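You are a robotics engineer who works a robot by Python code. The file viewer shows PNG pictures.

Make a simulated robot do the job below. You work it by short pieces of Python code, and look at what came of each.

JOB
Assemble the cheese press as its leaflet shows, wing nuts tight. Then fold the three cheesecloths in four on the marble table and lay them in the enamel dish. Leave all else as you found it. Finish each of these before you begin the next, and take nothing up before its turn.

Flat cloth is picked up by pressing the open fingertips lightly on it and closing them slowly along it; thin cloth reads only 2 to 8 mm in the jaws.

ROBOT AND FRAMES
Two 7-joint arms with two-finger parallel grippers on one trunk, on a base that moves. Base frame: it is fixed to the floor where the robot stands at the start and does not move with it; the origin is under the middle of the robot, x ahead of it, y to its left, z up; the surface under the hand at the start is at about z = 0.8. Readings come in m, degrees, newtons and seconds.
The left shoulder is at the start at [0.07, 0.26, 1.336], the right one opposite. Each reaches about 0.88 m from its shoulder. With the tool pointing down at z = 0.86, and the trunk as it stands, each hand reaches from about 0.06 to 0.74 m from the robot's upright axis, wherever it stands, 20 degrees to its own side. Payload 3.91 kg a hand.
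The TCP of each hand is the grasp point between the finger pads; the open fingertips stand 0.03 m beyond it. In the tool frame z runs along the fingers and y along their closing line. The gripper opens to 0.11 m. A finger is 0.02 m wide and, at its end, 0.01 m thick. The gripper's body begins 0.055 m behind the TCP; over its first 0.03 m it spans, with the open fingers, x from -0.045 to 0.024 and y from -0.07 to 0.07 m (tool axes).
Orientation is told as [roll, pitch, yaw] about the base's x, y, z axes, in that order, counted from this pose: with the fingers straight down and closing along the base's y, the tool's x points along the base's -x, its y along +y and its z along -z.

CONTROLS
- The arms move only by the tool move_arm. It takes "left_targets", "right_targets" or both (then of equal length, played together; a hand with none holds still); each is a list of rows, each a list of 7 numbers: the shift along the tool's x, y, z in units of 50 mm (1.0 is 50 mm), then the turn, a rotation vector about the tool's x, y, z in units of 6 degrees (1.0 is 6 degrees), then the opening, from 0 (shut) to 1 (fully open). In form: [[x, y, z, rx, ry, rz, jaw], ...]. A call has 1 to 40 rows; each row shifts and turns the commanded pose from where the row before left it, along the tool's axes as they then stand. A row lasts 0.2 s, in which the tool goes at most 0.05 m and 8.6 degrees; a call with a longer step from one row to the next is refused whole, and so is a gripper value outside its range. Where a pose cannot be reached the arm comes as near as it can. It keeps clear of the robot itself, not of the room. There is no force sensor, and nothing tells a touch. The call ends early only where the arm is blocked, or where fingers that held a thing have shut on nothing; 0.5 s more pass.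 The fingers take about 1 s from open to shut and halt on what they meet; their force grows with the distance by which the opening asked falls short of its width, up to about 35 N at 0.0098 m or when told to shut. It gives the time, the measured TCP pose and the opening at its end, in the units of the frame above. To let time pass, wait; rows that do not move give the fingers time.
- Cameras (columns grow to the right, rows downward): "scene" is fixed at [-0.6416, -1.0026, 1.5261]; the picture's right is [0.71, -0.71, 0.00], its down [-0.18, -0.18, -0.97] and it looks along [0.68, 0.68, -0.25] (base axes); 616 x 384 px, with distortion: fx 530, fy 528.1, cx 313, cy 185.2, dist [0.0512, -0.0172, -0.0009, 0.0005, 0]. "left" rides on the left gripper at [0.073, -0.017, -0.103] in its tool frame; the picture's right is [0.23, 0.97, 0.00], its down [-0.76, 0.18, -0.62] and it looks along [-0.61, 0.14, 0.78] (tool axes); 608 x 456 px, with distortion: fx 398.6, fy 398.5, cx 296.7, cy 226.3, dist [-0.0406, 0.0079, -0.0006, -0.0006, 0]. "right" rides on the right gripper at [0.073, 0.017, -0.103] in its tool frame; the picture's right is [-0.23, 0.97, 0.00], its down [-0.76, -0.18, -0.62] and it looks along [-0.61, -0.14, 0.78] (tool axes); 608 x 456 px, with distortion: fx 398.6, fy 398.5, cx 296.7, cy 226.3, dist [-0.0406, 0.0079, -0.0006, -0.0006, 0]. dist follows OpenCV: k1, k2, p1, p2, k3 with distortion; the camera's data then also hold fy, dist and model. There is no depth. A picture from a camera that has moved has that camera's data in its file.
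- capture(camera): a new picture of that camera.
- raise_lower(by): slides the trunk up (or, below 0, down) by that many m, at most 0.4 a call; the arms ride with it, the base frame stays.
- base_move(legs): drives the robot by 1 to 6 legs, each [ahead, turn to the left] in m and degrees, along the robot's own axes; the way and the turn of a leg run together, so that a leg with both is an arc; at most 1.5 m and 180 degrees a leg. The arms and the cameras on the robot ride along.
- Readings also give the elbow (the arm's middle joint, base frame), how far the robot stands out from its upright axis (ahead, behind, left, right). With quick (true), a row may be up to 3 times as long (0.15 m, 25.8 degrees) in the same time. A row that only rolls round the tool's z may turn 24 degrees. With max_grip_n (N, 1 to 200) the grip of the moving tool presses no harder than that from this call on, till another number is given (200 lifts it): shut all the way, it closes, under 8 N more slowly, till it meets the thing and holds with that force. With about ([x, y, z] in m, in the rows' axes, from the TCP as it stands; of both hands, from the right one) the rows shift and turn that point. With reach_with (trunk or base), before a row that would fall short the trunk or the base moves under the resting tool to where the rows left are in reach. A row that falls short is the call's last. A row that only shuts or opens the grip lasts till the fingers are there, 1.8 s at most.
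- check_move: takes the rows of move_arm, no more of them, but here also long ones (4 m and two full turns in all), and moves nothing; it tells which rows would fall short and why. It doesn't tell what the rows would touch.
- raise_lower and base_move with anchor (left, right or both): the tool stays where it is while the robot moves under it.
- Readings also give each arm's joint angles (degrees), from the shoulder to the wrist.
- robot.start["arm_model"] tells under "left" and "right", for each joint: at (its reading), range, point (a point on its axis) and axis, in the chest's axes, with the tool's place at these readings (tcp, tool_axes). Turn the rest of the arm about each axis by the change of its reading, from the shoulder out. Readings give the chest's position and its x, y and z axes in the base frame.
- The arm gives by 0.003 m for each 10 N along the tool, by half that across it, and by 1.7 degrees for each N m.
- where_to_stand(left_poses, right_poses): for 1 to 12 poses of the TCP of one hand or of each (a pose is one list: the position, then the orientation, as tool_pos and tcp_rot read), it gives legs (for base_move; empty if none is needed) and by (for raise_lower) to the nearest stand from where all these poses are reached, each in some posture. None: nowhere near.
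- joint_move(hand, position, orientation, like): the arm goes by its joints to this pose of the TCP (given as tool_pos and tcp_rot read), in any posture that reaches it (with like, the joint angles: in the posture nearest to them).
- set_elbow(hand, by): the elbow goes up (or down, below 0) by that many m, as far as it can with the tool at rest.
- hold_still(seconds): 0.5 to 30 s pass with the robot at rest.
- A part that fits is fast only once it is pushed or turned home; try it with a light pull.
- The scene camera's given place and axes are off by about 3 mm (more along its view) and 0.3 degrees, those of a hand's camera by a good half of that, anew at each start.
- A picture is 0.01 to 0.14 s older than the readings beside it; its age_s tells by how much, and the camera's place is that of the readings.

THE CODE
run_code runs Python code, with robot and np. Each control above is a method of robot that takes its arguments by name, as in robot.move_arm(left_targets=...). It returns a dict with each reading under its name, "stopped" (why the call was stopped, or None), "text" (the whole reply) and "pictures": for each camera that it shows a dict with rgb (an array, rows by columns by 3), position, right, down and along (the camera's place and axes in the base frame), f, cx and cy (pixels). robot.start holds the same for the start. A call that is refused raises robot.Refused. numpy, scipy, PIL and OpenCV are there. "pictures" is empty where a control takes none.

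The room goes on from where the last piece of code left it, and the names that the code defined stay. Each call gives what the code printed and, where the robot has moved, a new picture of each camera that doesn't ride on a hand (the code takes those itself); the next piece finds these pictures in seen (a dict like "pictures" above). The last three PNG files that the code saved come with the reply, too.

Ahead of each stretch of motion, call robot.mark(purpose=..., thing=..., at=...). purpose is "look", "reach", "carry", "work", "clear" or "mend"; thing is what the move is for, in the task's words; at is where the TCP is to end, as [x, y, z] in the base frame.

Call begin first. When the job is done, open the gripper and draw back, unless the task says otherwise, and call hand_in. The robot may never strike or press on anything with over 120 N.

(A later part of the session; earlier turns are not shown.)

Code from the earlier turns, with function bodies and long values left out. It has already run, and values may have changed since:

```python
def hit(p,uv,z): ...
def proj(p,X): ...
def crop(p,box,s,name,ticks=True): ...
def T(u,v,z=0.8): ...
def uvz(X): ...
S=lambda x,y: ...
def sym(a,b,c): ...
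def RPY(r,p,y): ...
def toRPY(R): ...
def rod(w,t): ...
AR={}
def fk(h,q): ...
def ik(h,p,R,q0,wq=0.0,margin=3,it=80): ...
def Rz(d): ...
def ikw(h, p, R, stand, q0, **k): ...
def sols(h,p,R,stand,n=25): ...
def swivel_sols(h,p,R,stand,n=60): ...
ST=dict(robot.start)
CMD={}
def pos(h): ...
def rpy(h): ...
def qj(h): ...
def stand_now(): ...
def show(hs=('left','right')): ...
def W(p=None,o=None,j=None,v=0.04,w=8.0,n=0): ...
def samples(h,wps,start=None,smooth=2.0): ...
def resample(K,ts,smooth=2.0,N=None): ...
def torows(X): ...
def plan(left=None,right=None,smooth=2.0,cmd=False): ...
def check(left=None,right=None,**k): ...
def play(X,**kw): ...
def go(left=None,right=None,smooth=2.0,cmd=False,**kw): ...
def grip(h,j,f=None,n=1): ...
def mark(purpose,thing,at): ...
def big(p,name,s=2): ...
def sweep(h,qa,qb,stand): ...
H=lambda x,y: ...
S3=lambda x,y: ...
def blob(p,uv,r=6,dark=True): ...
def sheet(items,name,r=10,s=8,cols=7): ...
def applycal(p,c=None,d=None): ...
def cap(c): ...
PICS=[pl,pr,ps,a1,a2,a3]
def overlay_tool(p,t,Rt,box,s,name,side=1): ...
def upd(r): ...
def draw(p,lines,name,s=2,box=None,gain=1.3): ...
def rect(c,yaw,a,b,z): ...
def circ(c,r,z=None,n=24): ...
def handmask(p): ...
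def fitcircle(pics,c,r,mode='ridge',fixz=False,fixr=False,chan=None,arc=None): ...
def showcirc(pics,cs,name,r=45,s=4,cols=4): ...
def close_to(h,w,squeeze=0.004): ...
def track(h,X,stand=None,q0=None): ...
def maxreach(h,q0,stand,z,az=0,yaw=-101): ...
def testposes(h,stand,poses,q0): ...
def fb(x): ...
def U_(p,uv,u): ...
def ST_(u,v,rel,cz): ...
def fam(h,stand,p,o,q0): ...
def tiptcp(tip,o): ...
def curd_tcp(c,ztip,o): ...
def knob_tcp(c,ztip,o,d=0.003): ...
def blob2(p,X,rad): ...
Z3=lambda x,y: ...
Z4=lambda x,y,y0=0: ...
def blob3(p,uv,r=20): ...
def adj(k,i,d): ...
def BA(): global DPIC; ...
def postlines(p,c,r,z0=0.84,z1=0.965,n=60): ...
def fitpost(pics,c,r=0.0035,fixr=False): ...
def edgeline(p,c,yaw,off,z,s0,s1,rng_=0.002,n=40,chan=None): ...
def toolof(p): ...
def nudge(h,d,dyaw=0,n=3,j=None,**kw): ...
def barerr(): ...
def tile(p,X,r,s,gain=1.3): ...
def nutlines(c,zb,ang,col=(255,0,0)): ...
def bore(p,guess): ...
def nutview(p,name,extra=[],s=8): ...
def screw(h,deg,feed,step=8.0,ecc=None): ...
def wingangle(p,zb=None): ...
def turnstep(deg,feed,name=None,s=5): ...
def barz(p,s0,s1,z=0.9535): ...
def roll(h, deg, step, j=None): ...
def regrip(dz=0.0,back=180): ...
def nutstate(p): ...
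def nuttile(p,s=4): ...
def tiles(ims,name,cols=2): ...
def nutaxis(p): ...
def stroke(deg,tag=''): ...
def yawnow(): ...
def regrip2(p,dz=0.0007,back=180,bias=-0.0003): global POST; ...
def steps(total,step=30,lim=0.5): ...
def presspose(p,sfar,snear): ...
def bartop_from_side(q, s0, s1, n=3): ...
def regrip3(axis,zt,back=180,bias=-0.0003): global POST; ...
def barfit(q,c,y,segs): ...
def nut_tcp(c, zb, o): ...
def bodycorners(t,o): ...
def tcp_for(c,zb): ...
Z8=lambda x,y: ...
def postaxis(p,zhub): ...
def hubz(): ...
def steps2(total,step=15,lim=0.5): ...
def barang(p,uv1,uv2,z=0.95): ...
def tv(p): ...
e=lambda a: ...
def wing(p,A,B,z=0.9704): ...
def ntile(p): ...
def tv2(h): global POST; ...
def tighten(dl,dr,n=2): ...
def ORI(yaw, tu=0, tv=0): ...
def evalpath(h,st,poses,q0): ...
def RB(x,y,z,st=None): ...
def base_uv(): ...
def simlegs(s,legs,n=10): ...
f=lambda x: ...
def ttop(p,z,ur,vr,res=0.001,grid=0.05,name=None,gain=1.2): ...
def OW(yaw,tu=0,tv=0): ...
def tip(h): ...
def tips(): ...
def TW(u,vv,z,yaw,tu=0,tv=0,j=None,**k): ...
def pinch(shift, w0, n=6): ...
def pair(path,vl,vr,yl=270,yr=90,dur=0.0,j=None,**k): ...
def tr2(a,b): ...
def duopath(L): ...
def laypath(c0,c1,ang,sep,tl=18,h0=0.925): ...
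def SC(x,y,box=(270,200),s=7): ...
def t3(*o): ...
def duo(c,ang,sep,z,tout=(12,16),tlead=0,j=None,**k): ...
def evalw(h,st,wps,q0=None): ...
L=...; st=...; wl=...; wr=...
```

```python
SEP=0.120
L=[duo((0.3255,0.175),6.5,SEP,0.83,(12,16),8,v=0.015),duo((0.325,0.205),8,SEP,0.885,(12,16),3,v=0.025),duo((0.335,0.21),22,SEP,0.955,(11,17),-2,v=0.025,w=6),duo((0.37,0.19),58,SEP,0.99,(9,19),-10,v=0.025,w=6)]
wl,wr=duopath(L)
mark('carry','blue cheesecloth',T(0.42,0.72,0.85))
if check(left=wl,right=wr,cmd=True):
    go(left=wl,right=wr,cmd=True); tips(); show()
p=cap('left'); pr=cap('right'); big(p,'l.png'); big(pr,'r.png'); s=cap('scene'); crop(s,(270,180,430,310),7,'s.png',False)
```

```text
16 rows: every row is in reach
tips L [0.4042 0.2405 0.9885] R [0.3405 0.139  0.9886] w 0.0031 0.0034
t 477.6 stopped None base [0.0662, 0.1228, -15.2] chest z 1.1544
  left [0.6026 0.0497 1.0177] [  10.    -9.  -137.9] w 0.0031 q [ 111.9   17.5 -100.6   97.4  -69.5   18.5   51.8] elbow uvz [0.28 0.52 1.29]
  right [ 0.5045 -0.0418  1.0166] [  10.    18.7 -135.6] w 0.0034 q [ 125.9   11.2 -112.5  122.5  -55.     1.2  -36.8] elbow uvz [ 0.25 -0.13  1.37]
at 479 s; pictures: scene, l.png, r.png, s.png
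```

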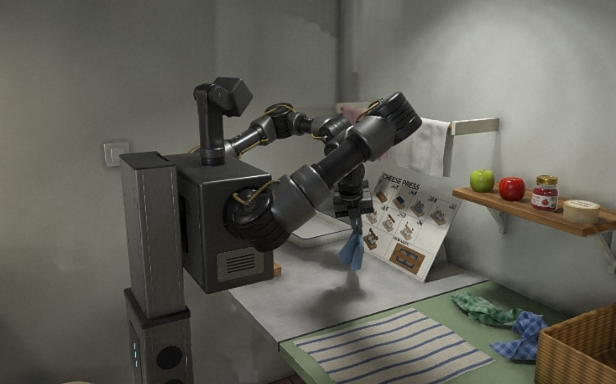

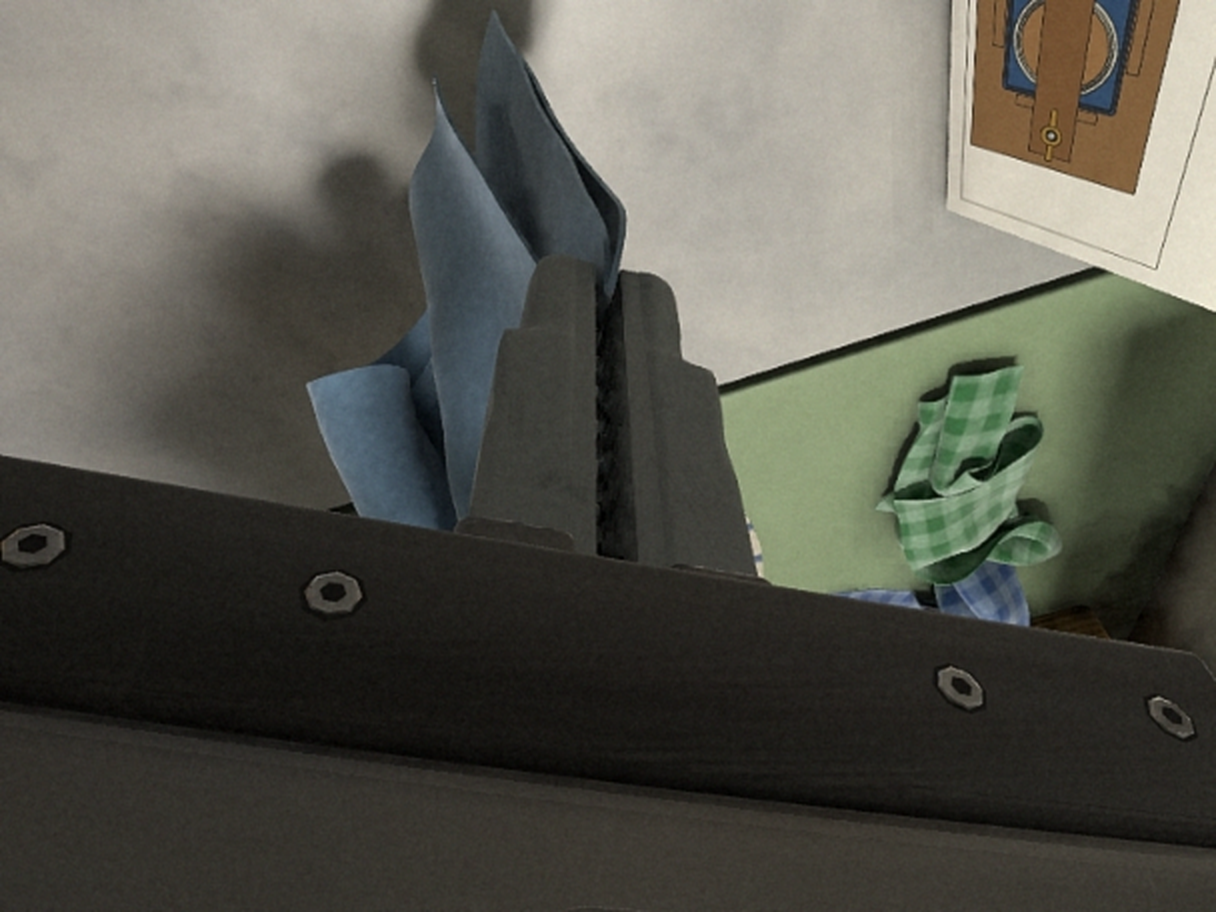

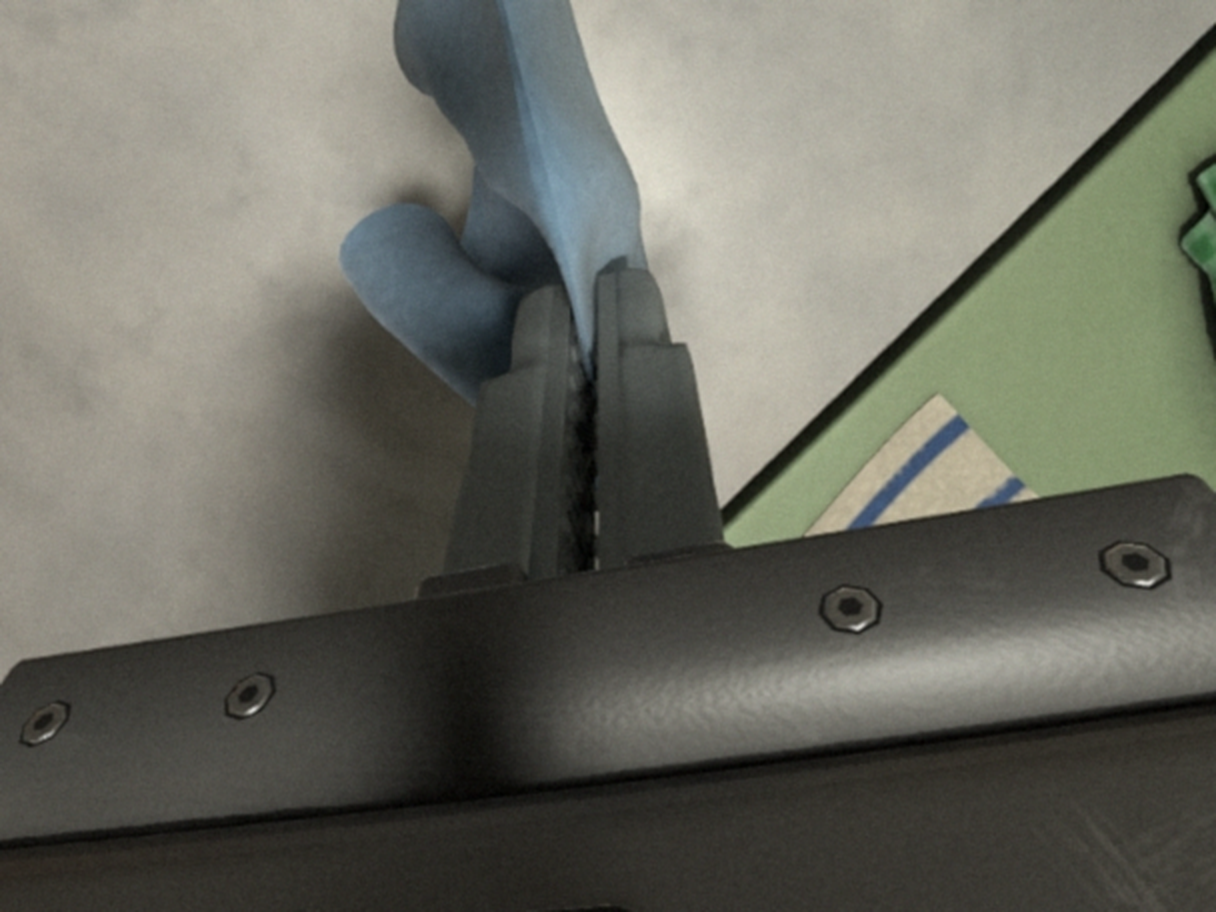

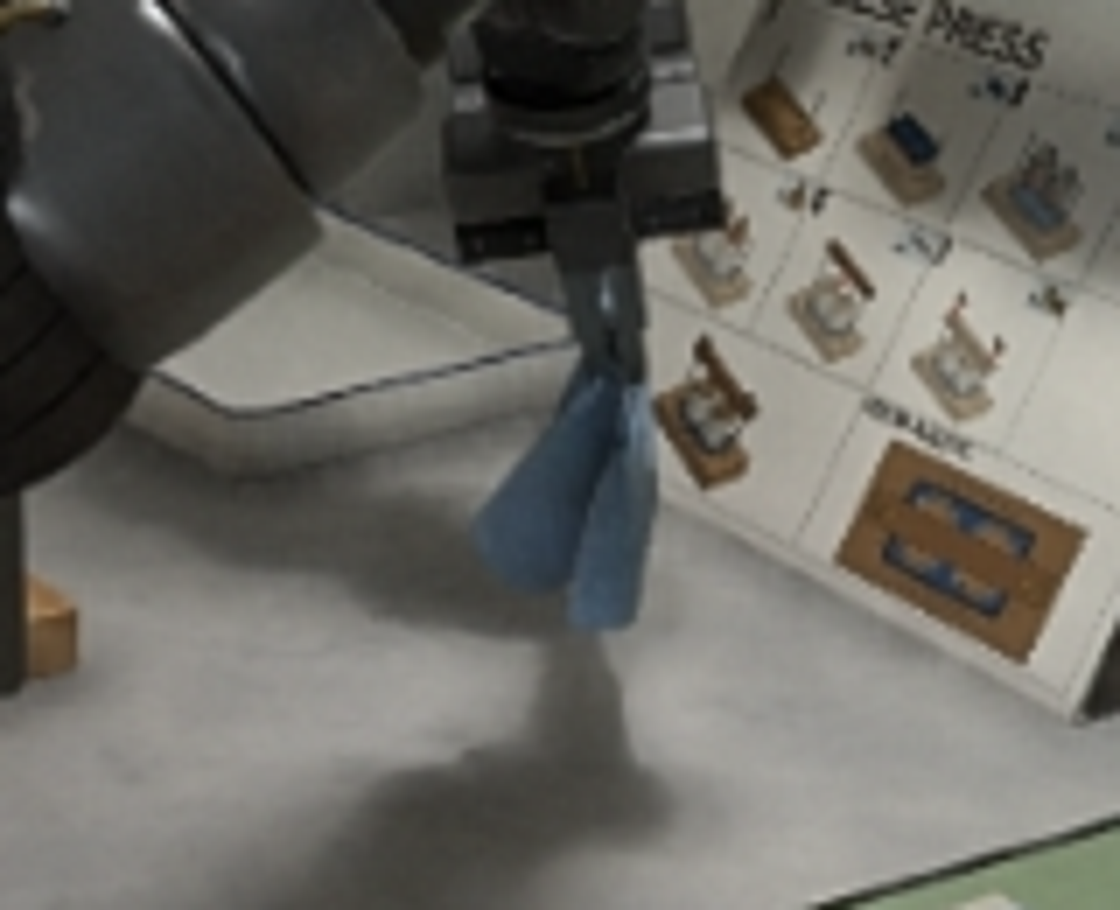

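```python
mark('carry','blue cheesecloth',T(0.42,0.72,0.85))
r=upd(robot.base_move(legs=[[0,38],[0.105,0]])); CMD.clear(); print(r['stopped'],base_uv()); tips(); show()
p=cap('left'); pr=cap('right'); big(p,'l.png'); big(pr,'r.png')
```

```text
None [-0.0536  0.2453 37.9   ]
tips L [0.3358 0.6285 0.9877] R [0.3489 0.509  0.9875] w 0.0031 0.0034
t 482.3 stopped None base [0.1617, 0.1658, 22.9] chest z 1.1543
  left [0.6327 0.4406 1.0169] [  9.8  -9.1 -99.2] w 0.0031 q [ 111.9   17.6 -100.4   97.5  -69.6   18.4   52.3] elbow uvz [0.06 0.77 1.29]
  right [0.6124 0.3076 1.0155] [ 10.   18.7 -97.1] w 0.0034 q [ 125.9   11.3 -112.5  122.7  -55.     1.   -37. ] elbow uvz [0.44 0.24 1.37]
at 483 s; pictures: scene, l.png, r.png
```

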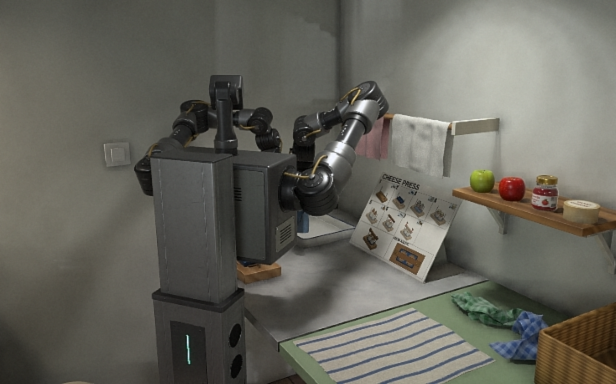

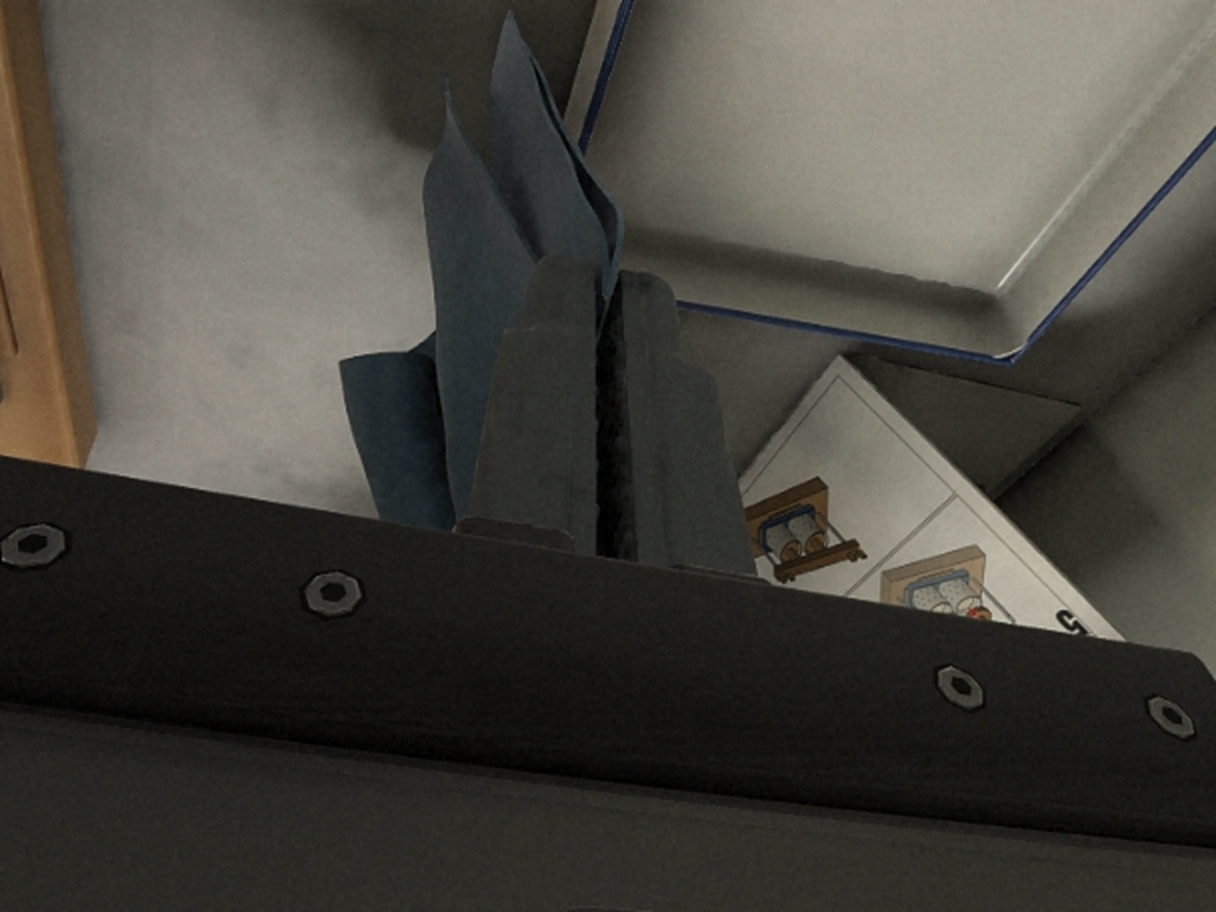

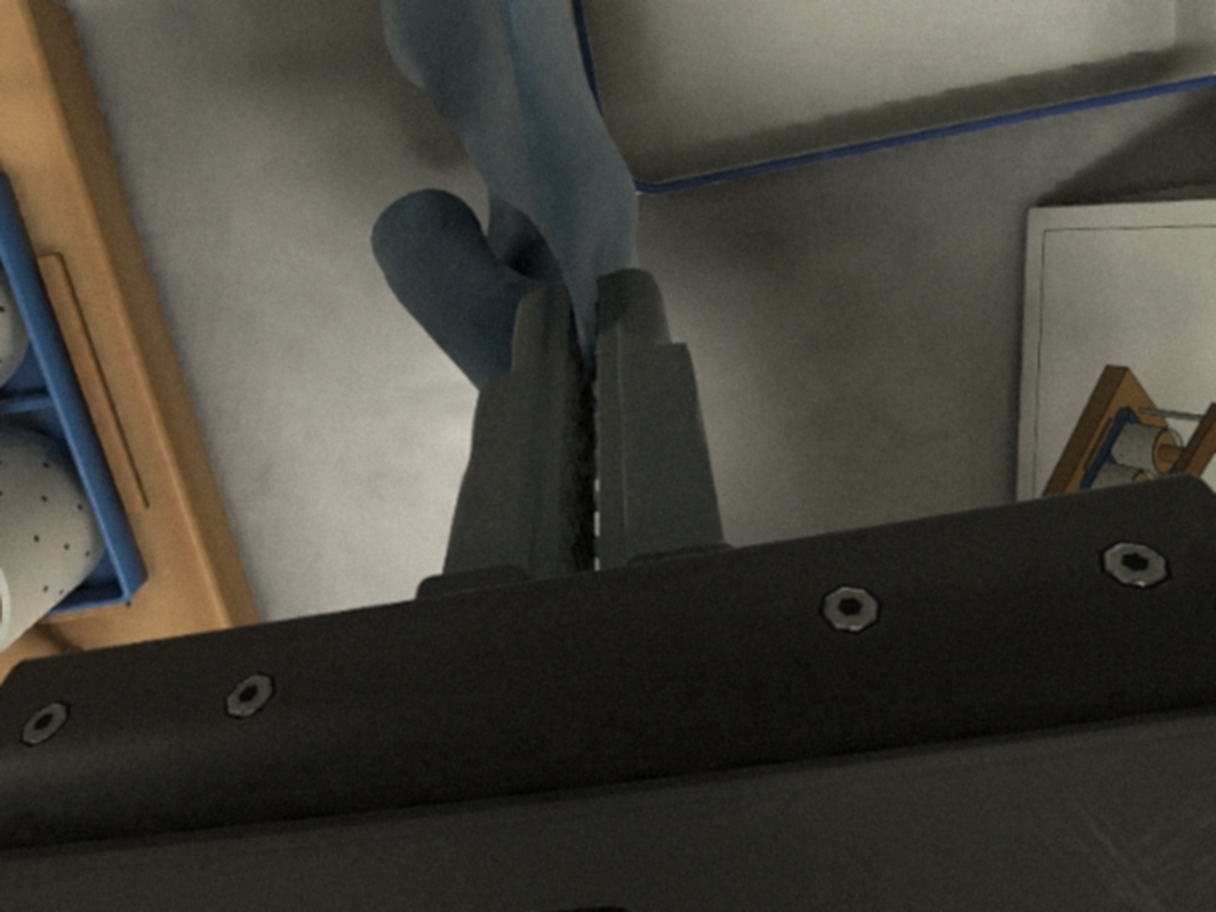

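```python
for q,pts in ((p,[(1015,360),(680,305),(1210,135),(625,10)]),(pr,[(640,190),(1210,80),(580,10)])):
    print([uvz(hit(q,H(*a),0.842))[:2].round(3).tolist() for a in pts])
print('floor corner',uvz(hit(p,H(997,292),0.804)),uvz(hit(pr,H(1175,45),0.804)))
TO_=(7,21)
L=[duo((0.43,0.63),96,SEP,0.985,(8,20),-20,v=0.03),duo((0.53,0.675),96,SEP,0.96,TO_,-33,v=0.025),duo((0.545,0.677),96,SEP,0.925,TO_,-35,v=0.015),
   duo((0.52,0.674),96,SEP,0.897,TO_,-34,v=0.015),duo((0.437,0.665),96,SEP,0.828,TO_,-22,v=0.016),duo((0.425,0.664),96,SEP,0.819,TO_,-19,v=0.010)]
wl,wr=duopath(L); check(left=wl,right=wr)
st=stand_now(); evalw('left',st,wl); evalw('right',st,wr)
for w in (wl[-1],wr[-1]): print(bodycorners(w['p'],w['o'])[[0,2,4,6]].round(3).tolist())
```

```text
[[0.616, 0.544], [0.431, 0.532], [0.606, 0.668], [0.362, 0.636]]
[[0.378, 0.529], [0.598, 0.541], [0.365, 0.589]]
floor corner [0.6143 0.5577 0.804 ] [0.6136 0.5571 0.804 ]
23 rows: every row is in reach
   l ok  [109, 15, -104, 79, -63, 15, 38] el [0.08 0.77 1.27] J5 [0.31 0.7  1.26]
   l ok  [101, 9, -107, 59, -49, 11, 26] el [0.12 0.75 1.22] J5 [0.36 0.74 1.2 ]
   l ok  [97, 8, -108, 56, -44, 9, 24] el [0.13 0.74 1.19] J5 [0.36 0.74 1.16]
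   l ok  [96, 12, -107, 64, -44, 5, 26] el [0.11 0.76 1.18] J5 [0.34 0.74 1.14]
   l ok  [93, 16, -109, 74, -50, 4, 29] el [0.09 0.78 1.16] J5 [0.31 0.74 1.1 ]
   l ok  [93, 15, -110, 73, -52, 6, 29] el [0.09 0.78 1.16] J5 [0.32 0.74 1.1 ]
   r ok  [122, 7, -118, 106, -56, -3, -50] el [0.44 0.27 1.35] J5 [0.35 0.46 1.25]
   r ok  [116, 3, -126, 90, -53, -13, -62] el [0.44 0.3  1.3 ] J5 [0.4  0.51 1.2 ]
   r ok  [112, 3, -128, 88, -51, -18, -63] el [0.44 0.31 1.28] J5 [0.41 0.51 1.16]
   r ok  [110, 1, -128, 90, -51, -21, -59] el [0.44 0.32 1.26] J5 [0.39 0.51 1.14]
   r ok  [103, 0, -126, 95, -49, -20, -55] el [0.45 0.33 1.22] J5 [0.36 0.51 1.09]
   r ok  [102, 1, -125, 95, -48, -18, -56] el [0.45 0.33 1.22] J5 [0.37 0.51 1.09]
[[0.328, 0.678, 0.881], [0.46, 0.695, 0.927], [0.322, 0.746, 0.873], [0.454, 0.763, 0.919]]
[[0.348, 0.528, 0.856], [0.481, 0.533, 0.9], [0.337, 0.591, 0.88], [0.47, 0.597, 0.924]]
at 484 s; pictures: scene
```

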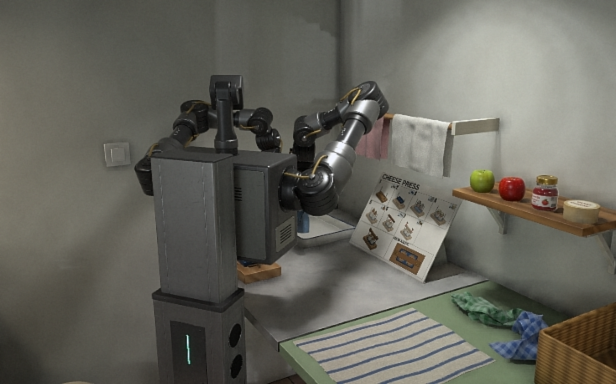

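```python
dv=0.012
L=[duo((0.43,0.63+dv),96,SEP,0.985,(8,20),-20,v=0.03),duo((0.535,0.675+dv),96,SEP,0.96,TO_,-33,v=0.025),duo((0.55,0.677+dv),96,SEP,0.928,TO_,-35,v=0.015),
   duo((0.525,0.674+dv),96,SEP,0.899,TO_,-34,v=0.015),duo((0.442,0.665+dv),96,SEP,0.829,TO_,-22,v=0.016),duo((0.43,0.664+dv),96,SEP,0.819,TO_,-19,v=0.010)]
wl,wr=duopath(L)
mark('carry','blue cheesecloth',T(0.415,0.74,0.847))
if check(left=wl,right=wr):
    go(left=wl,right=wr); tips(); show()
p=cap('left'); pr=cap('right'); big(p,'l.png'); big(pr,'r.png'); s=cap('scene'); crop(s,(260,170,380,270),8,'s.png',False)
```

```text
23 rows: every row is in reach
tips L [0.4229 0.735  0.8206] R [0.4348 0.6153 0.8206] w 0.0031 0.0034
t 488.7 stopped None base [0.1615, 0.1657, 22.9] chest z 1.1542
  left [0.7395 0.5205 0.8487] [  19.3   -6.6 -100.2] w 0.0031 q [  93.1   14.6 -111.    69.6  -51.6    7.7   26.9] elbow uvz [0.1  0.78 1.16]
  right [0.7181 0.3877 0.8469] [ 20.1  20.9 -95.2] w 0.0034 q [ 100.5    1.5 -122.5   91.8  -49.6  -18.1  -58.5] elbow uvz [0.45 0.33 1.21]
at 489 s; pictures: scene, l.png, r.png, s.png
```

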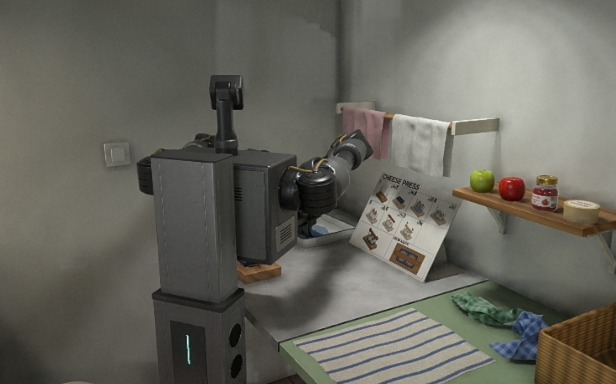

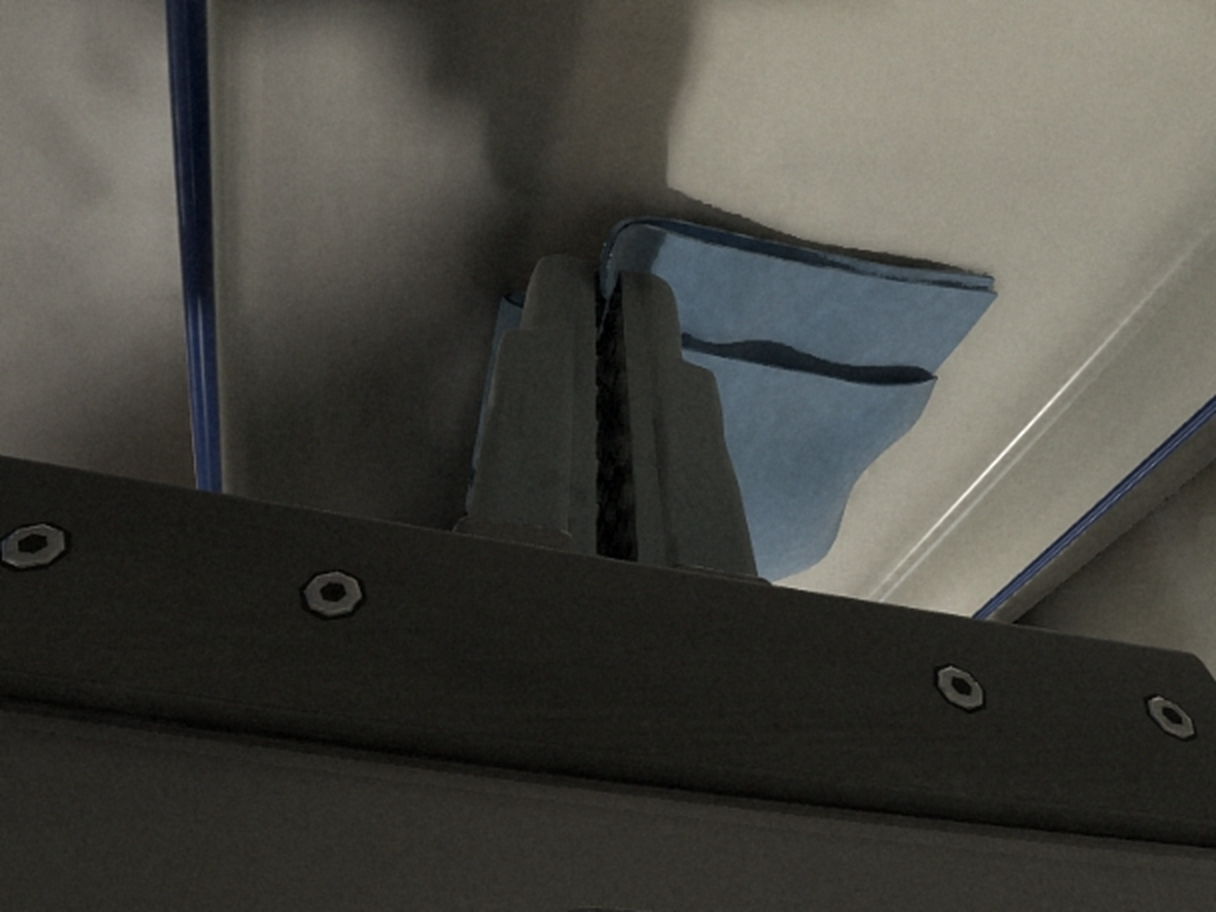

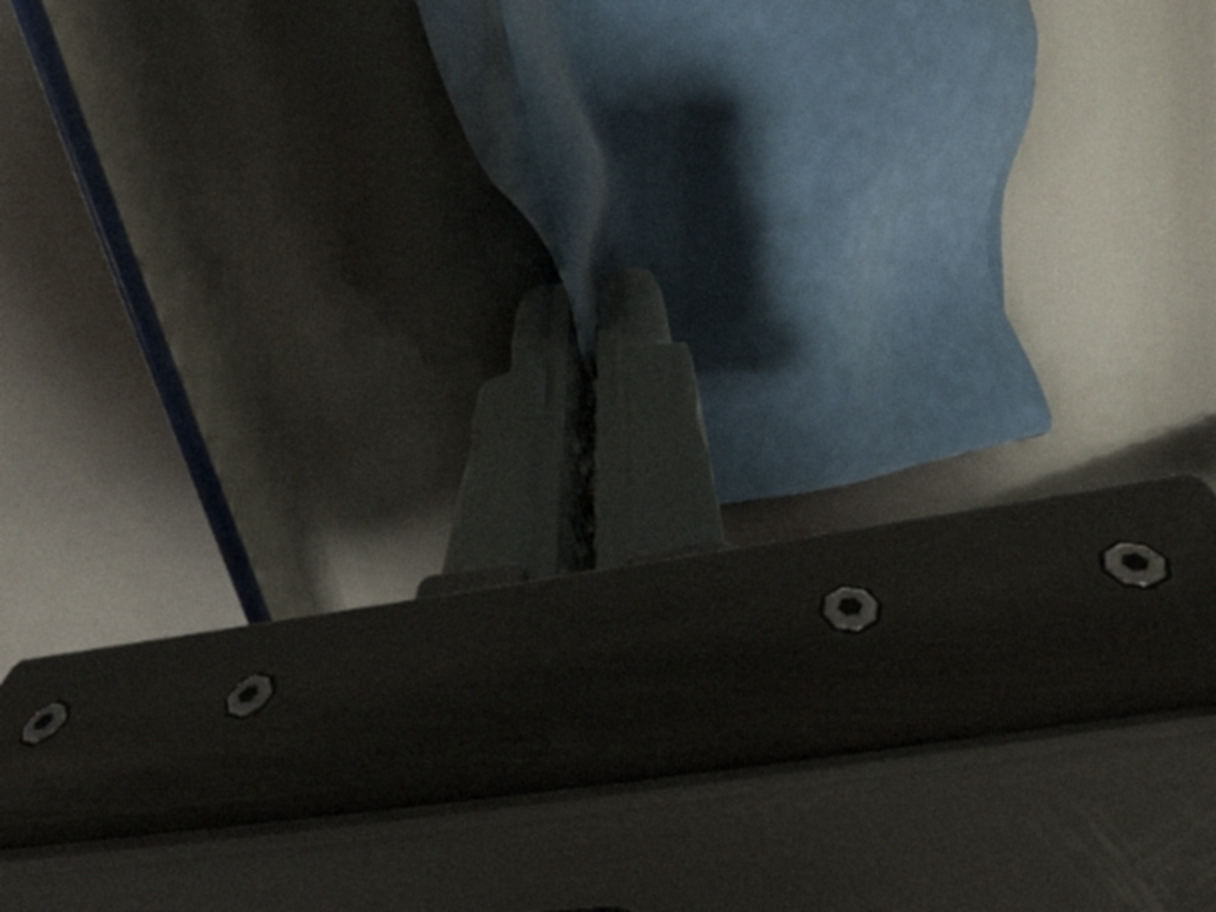

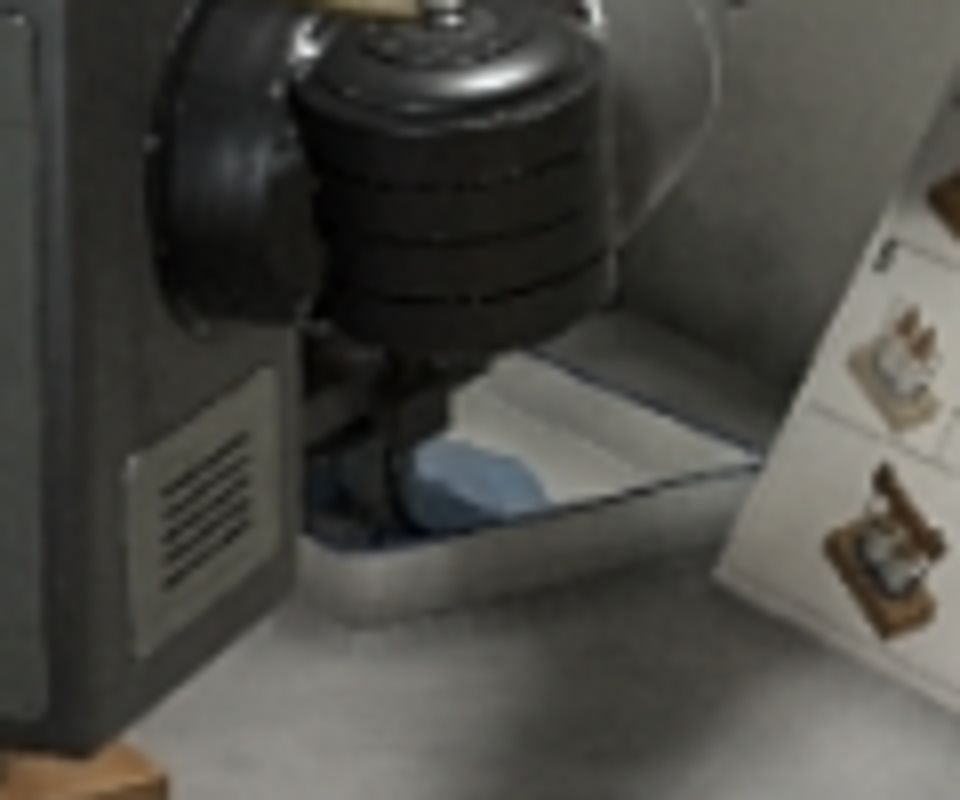

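```python
c=(0.43,0.664+dv)
L=[duo(c,96,SEP,0.821,TO_,-19,j=0.2,n=2),duo((0.408,0.674),96,SEP,0.842,TO_,-18,j=0.25,v=0.012),duo((0.42,0.67),96,0.14,0.93,(7,19),-12,j=0.5,v=0.03)]
wl,wr=duopath(L)
mark('clear','blue cheesecloth',T(0.41,0.74,0.96))
if check(left=wl,right=wr,cmd=True):
    go(left=wl,right=wr,cmd=True); tips(); show()
p=cap('left'); pr=cap('right'); big(p,'l.png'); big(pr,'r.png'); tiles([ttop(q,0.815,(0.33,0.65),(0.5,0.88),0.0007,gain=1.6) for q in (p,pr)],'s.png')
```

```text
10 rows: every row is in reach
tips L [0.4116 0.7386 0.9315] R [0.4263 0.5989 0.9311] w 0.0561 0.0554
t 492.4 stopped None base [0.1615, 0.1657, 22.9] chest z 1.1539
  left [0.733  0.5264 0.9606] [ 12.3  -6.9 -99.6] w 0.0561 q [ 105.5   11.2 -112.    65.3  -64.    23.    27.1] elbow uvz [0.1  0.75 1.24]
  right [0.7091 0.3745 0.9588] [ 12.7  19.  -96.9] w 0.0554 q [ 112.6    6.4 -115.5   96.2  -55.2   -0.7  -57.1] elbow uvz [0.45 0.29 1.29]
at 492 s; pictures: scene, l.png, r.png, s.png
```

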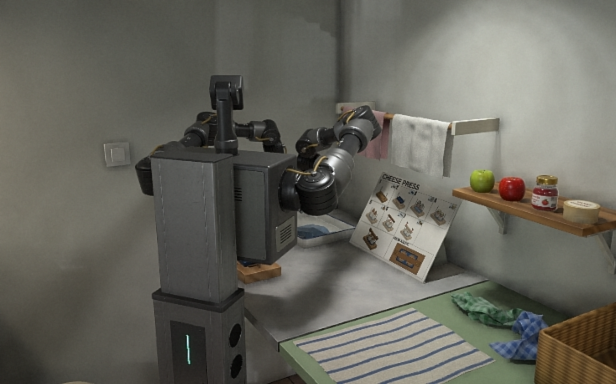

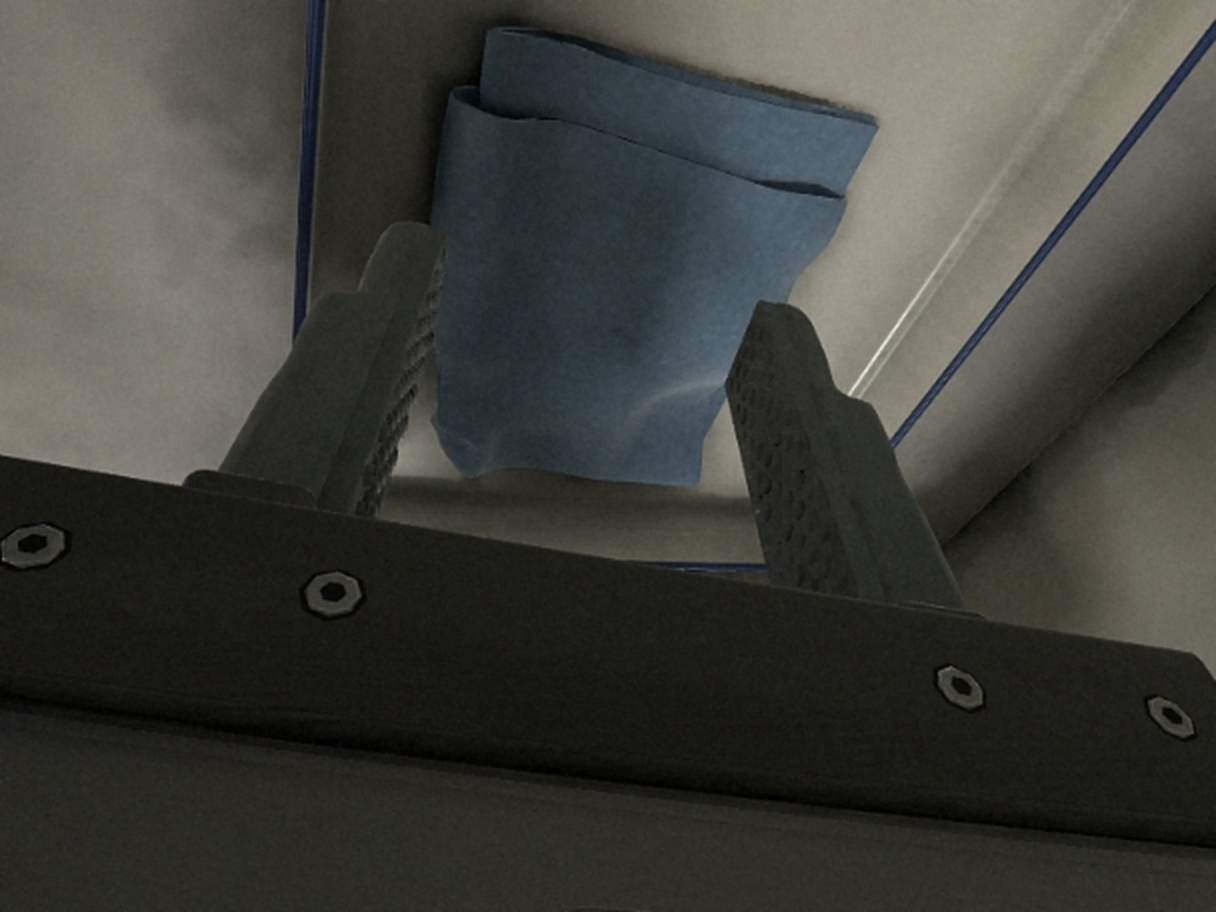

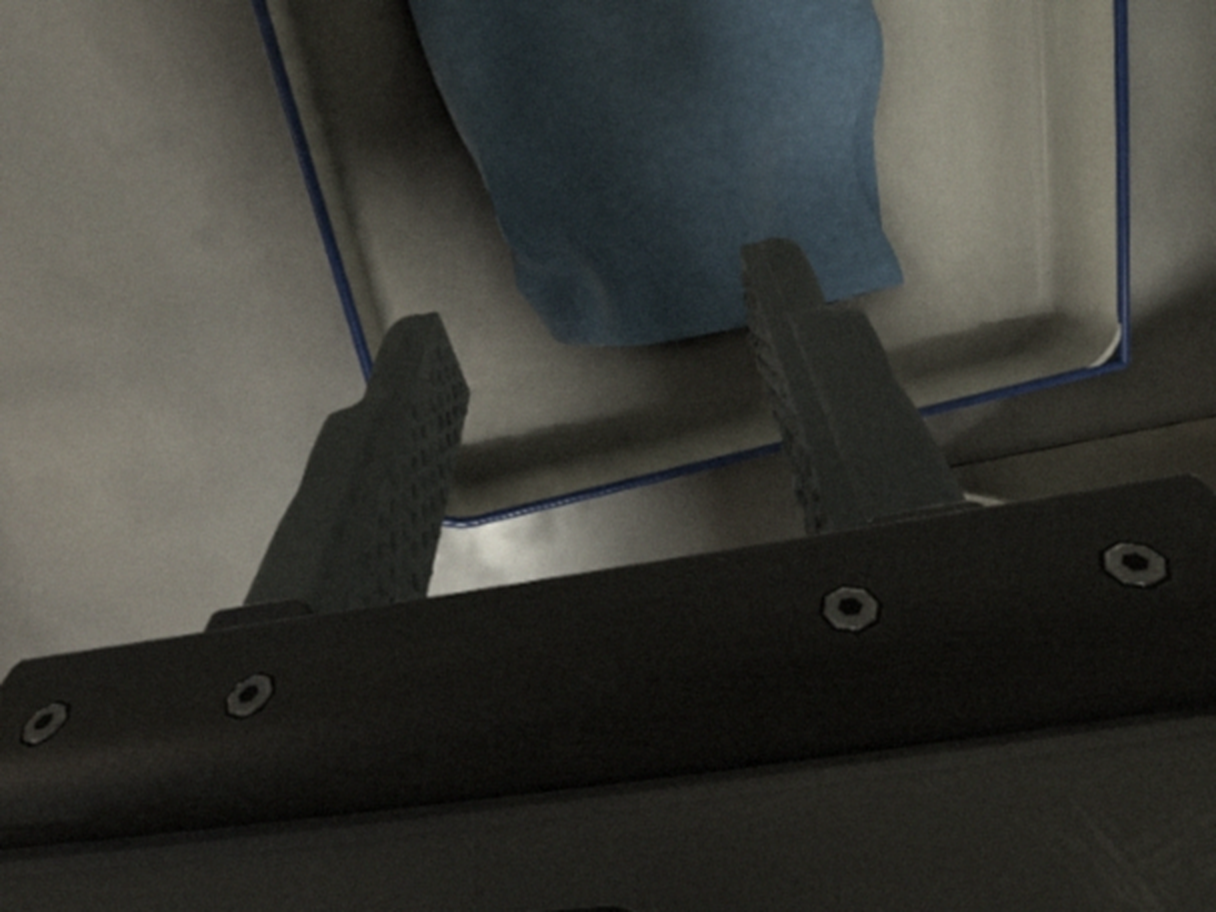

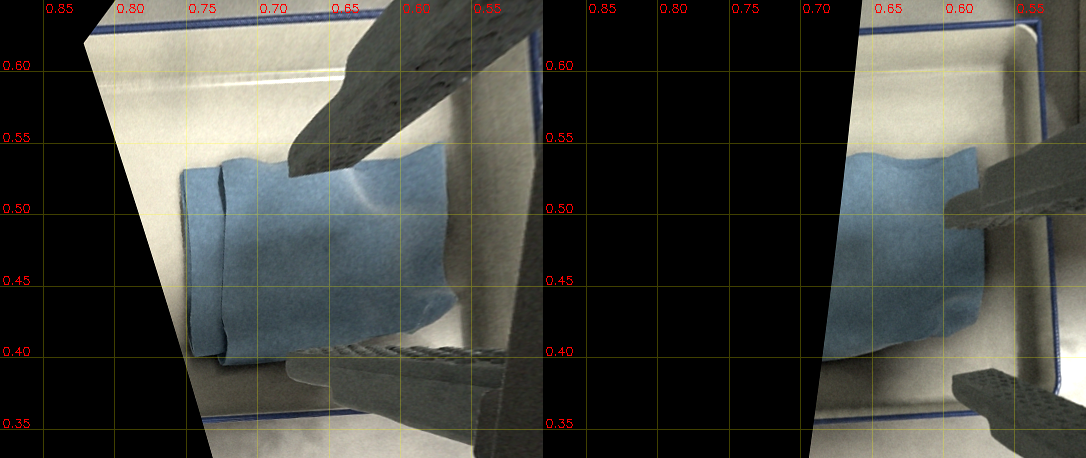

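```python
sc=[q for q in PICS if q['cam']=='scene']
S=[cap('scene') for _ in range(6)]; s=dict(S[0]); s['rgb']=np.mean([q['rgb'] for q in S],0).astype(np.uint8)
crop(s,(380,100,480,190),11,'s.png')
# an older scene picture with the pink cloth in view
best=min(sc,key=lambda q:-np.mean(q['rgb'][112:155,343:388,0].astype(float)-q['rgb'][112:155,343:388,1]))
good=[q for q in sc if np.abs(q['rgb'][100:170,335:395].astype(float)-best['rgb'][100:170,335:395]).mean()<4]; print(len(good),len(sc))
s2=dict(best); s2['rgb']=np.mean([q['rgb'] for q in good],0).astype(np.uint8); crop(s2,(325,90,425,180),11,'l.png')
# hand pictures that saw the rail
def sees(q,X):
    uv=proj(q,X)[0]; d=np.array(X)-q['position']; return d@q['along']>0.05 and 0<uv[0]<608 and 0<uv[1]<240, uv, np.linalg.norm(d)
for i,q in enumerate(PICS):
    if q['cam']!='scene':
        r=[sees(q,T(0.58,v,1.15)) for v in (0.05,0.28,0.35,0.6)]
        if any(a[0] for a in r): print(i,q['cam'],uvz(q['position']).round(2),[bool(a[0]) for a in r])
```

```text
1 14
at 492 s; pictures: s.png, l.png
```

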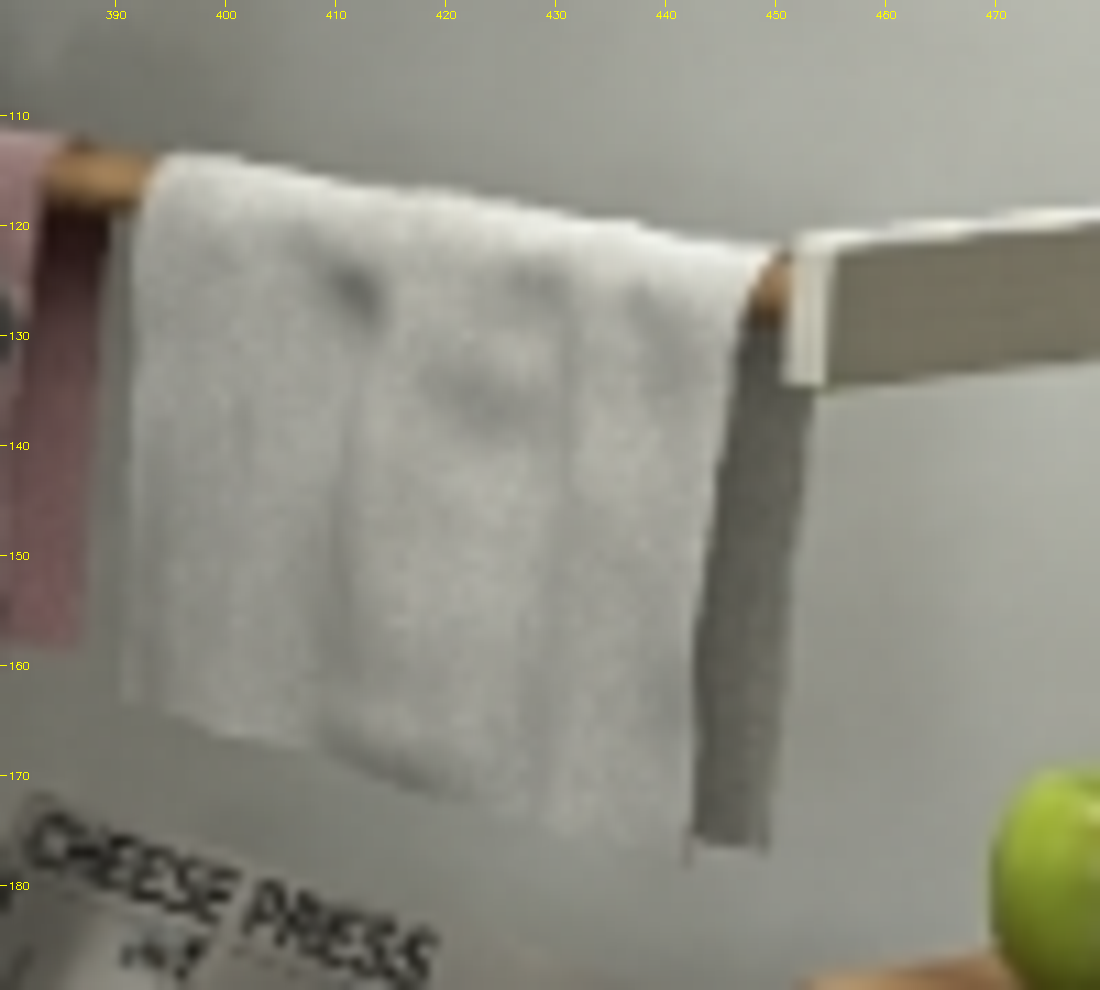

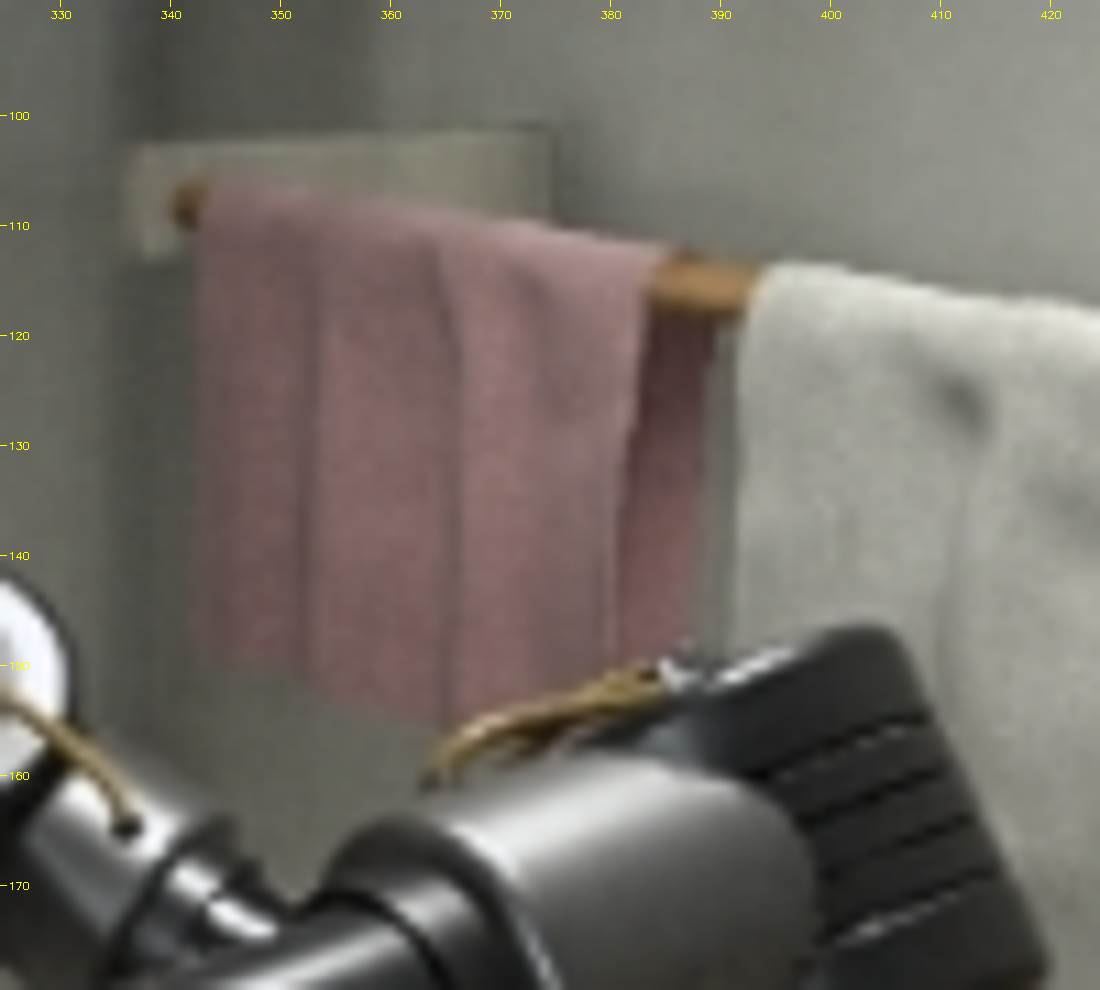

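```python
RAILU,RAILZ=0.59,1.305; LEAN=35
def railw(vv,yaw,back,j=None,lean=None,**k):
    lean=LEAN if lean is None else lean
    return TW(RAILU-back*np.sin(np.radians(lean)),vv,RAILZ+back*np.cos(np.radians(lean)),yaw,lean,0,j=j,**k)
for cz in (1.30,1.36,1.43):
    st=ST_(-0.0536,0.2453,8,cz); print(cz)
    for nm,vl,vr in (('white',0.262,0.072),('pink',0.575,0.375)):
        evalw('left',st,[railw(vl,270,0.12),railw(vl,270,-0.01)],[120,15,-115,100,-60,20,100]); evalw('right',st,[railw(vr,90,0.12),railw(vr,90,-0.01)],[120,15,-115,100,-60,20,100])
```

```text
1.3
   l ok  [148, -10, -112, 73, -67, 30, 79] el [0.2  0.45 1.6 ] J5 [0.33 0.25 1.62]
   l ok  [134, -13, -118, 69, -60, 20, 79] el [0.26 0.44 1.54] J5 [0.41 0.26 1.52]
   r ok  [155, 28, -117, 105, -77, 21, 78] el [ 0.23 -0.13  1.61] J5 [0.33 0.08 1.63]
   r ok  [141, 29, -122, 103, -68, 7, 79] el [ 0.3  -0.13  1.56] J5 [0.42 0.07 1.54]
   l ok  [149, 28, -121, 91, -66, 23, 55] el [0.15 0.69 1.59] J5 [0.33 0.56 1.63]
   l ok  [135, 26, -124, 87, -57, 13, 55] el [0.22 0.69 1.53] J5 [0.41 0.57 1.53]
   r ok  [148, -18, -119, 61, -74, 35, 84] el [0.23 0.17 1.59] J5 [0.32 0.38 1.61]
   r ok  [134, -17, -123, 61, -67, 23, 86] el [0.3  0.17 1.53] J5 [0.4  0.38 1.52]
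1.36
   l ok  [143, -8, -110, 83, -65, 20, 86] el [0.22 0.47 1.65] J5 [0.33 0.26 1.63]
   l ok  [129, -12, -118, 75, -58, 12, 83] el [0.28 0.45 1.58] J5 [0.41 0.26 1.53]
   r ok  [150, 31, -117, 114, -74, 13, 86] el [ 0.26 -0.15  1.65] J5 [0.34 0.07 1.64]
   r ok  [135, 30, -123, 109, -66, -1, 83] el [ 0.33 -0.13  1.59] J5 [0.43 0.07 1.54]
   l ok  [144, 32, -121, 100, -63, 15, 60] el [0.16 0.72 1.62] J5 [0.34 0.57 1.63]
   l ok  [130, 28, -124, 92, -54, 5, 57] el [0.23 0.71 1.57] J5 [0.42 0.57 1.54]
   r ok  [143, -15, -115, 73, -72, 25, 93] el [0.26 0.15 1.64] J5 [0.33 0.37 1.62]
   r ok  [129, -16, -123, 68, -64, 15, 92] el [0.32 0.16 1.57] J5 [0.41 0.37 1.53]
1.43
   l ok  [137, -7, -110, 91, -63, 11, 93] el [0.25 0.47 1.69] J5 [0.34 0.26 1.64]
   l ok  [123, -12, -120, 79, -56, 3, 86] el [0.31 0.45 1.61] J5 [0.42 0.26 1.54]
   r ok  [144, 32, -119, 122, -71, 4, 93] el [ 0.29 -0.15  1.69] J5 [0.35 0.07 1.64]
   r ok  [127, 31, -124, 112, -63, -11, 85] el [ 0.35 -0.13  1.62] J5 [0.44 0.07 1.55]
   l ok  [139, 34, -122, 108, -60, 5, 65] el [0.18 0.73 1.66] J5 [0.35 0.57 1.64]
   l ok  [123, 30, -125, 96, -50, -3, 58] el [0.25 0.72 1.6 ] J5 [0.43 0.58 1.54]
   r ok  [137, -13, -114, 82, -70, 16, 101] el [0.29 0.15 1.68] J5 [0.34 0.37 1.63]
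   r ok  [123, -15, -124, 73, -62, 7, 97] el [0.34 0.16 1.61] J5 [0.42 0.37 1.53]
at 492 s; pictures: none, as the robot has not moved
```

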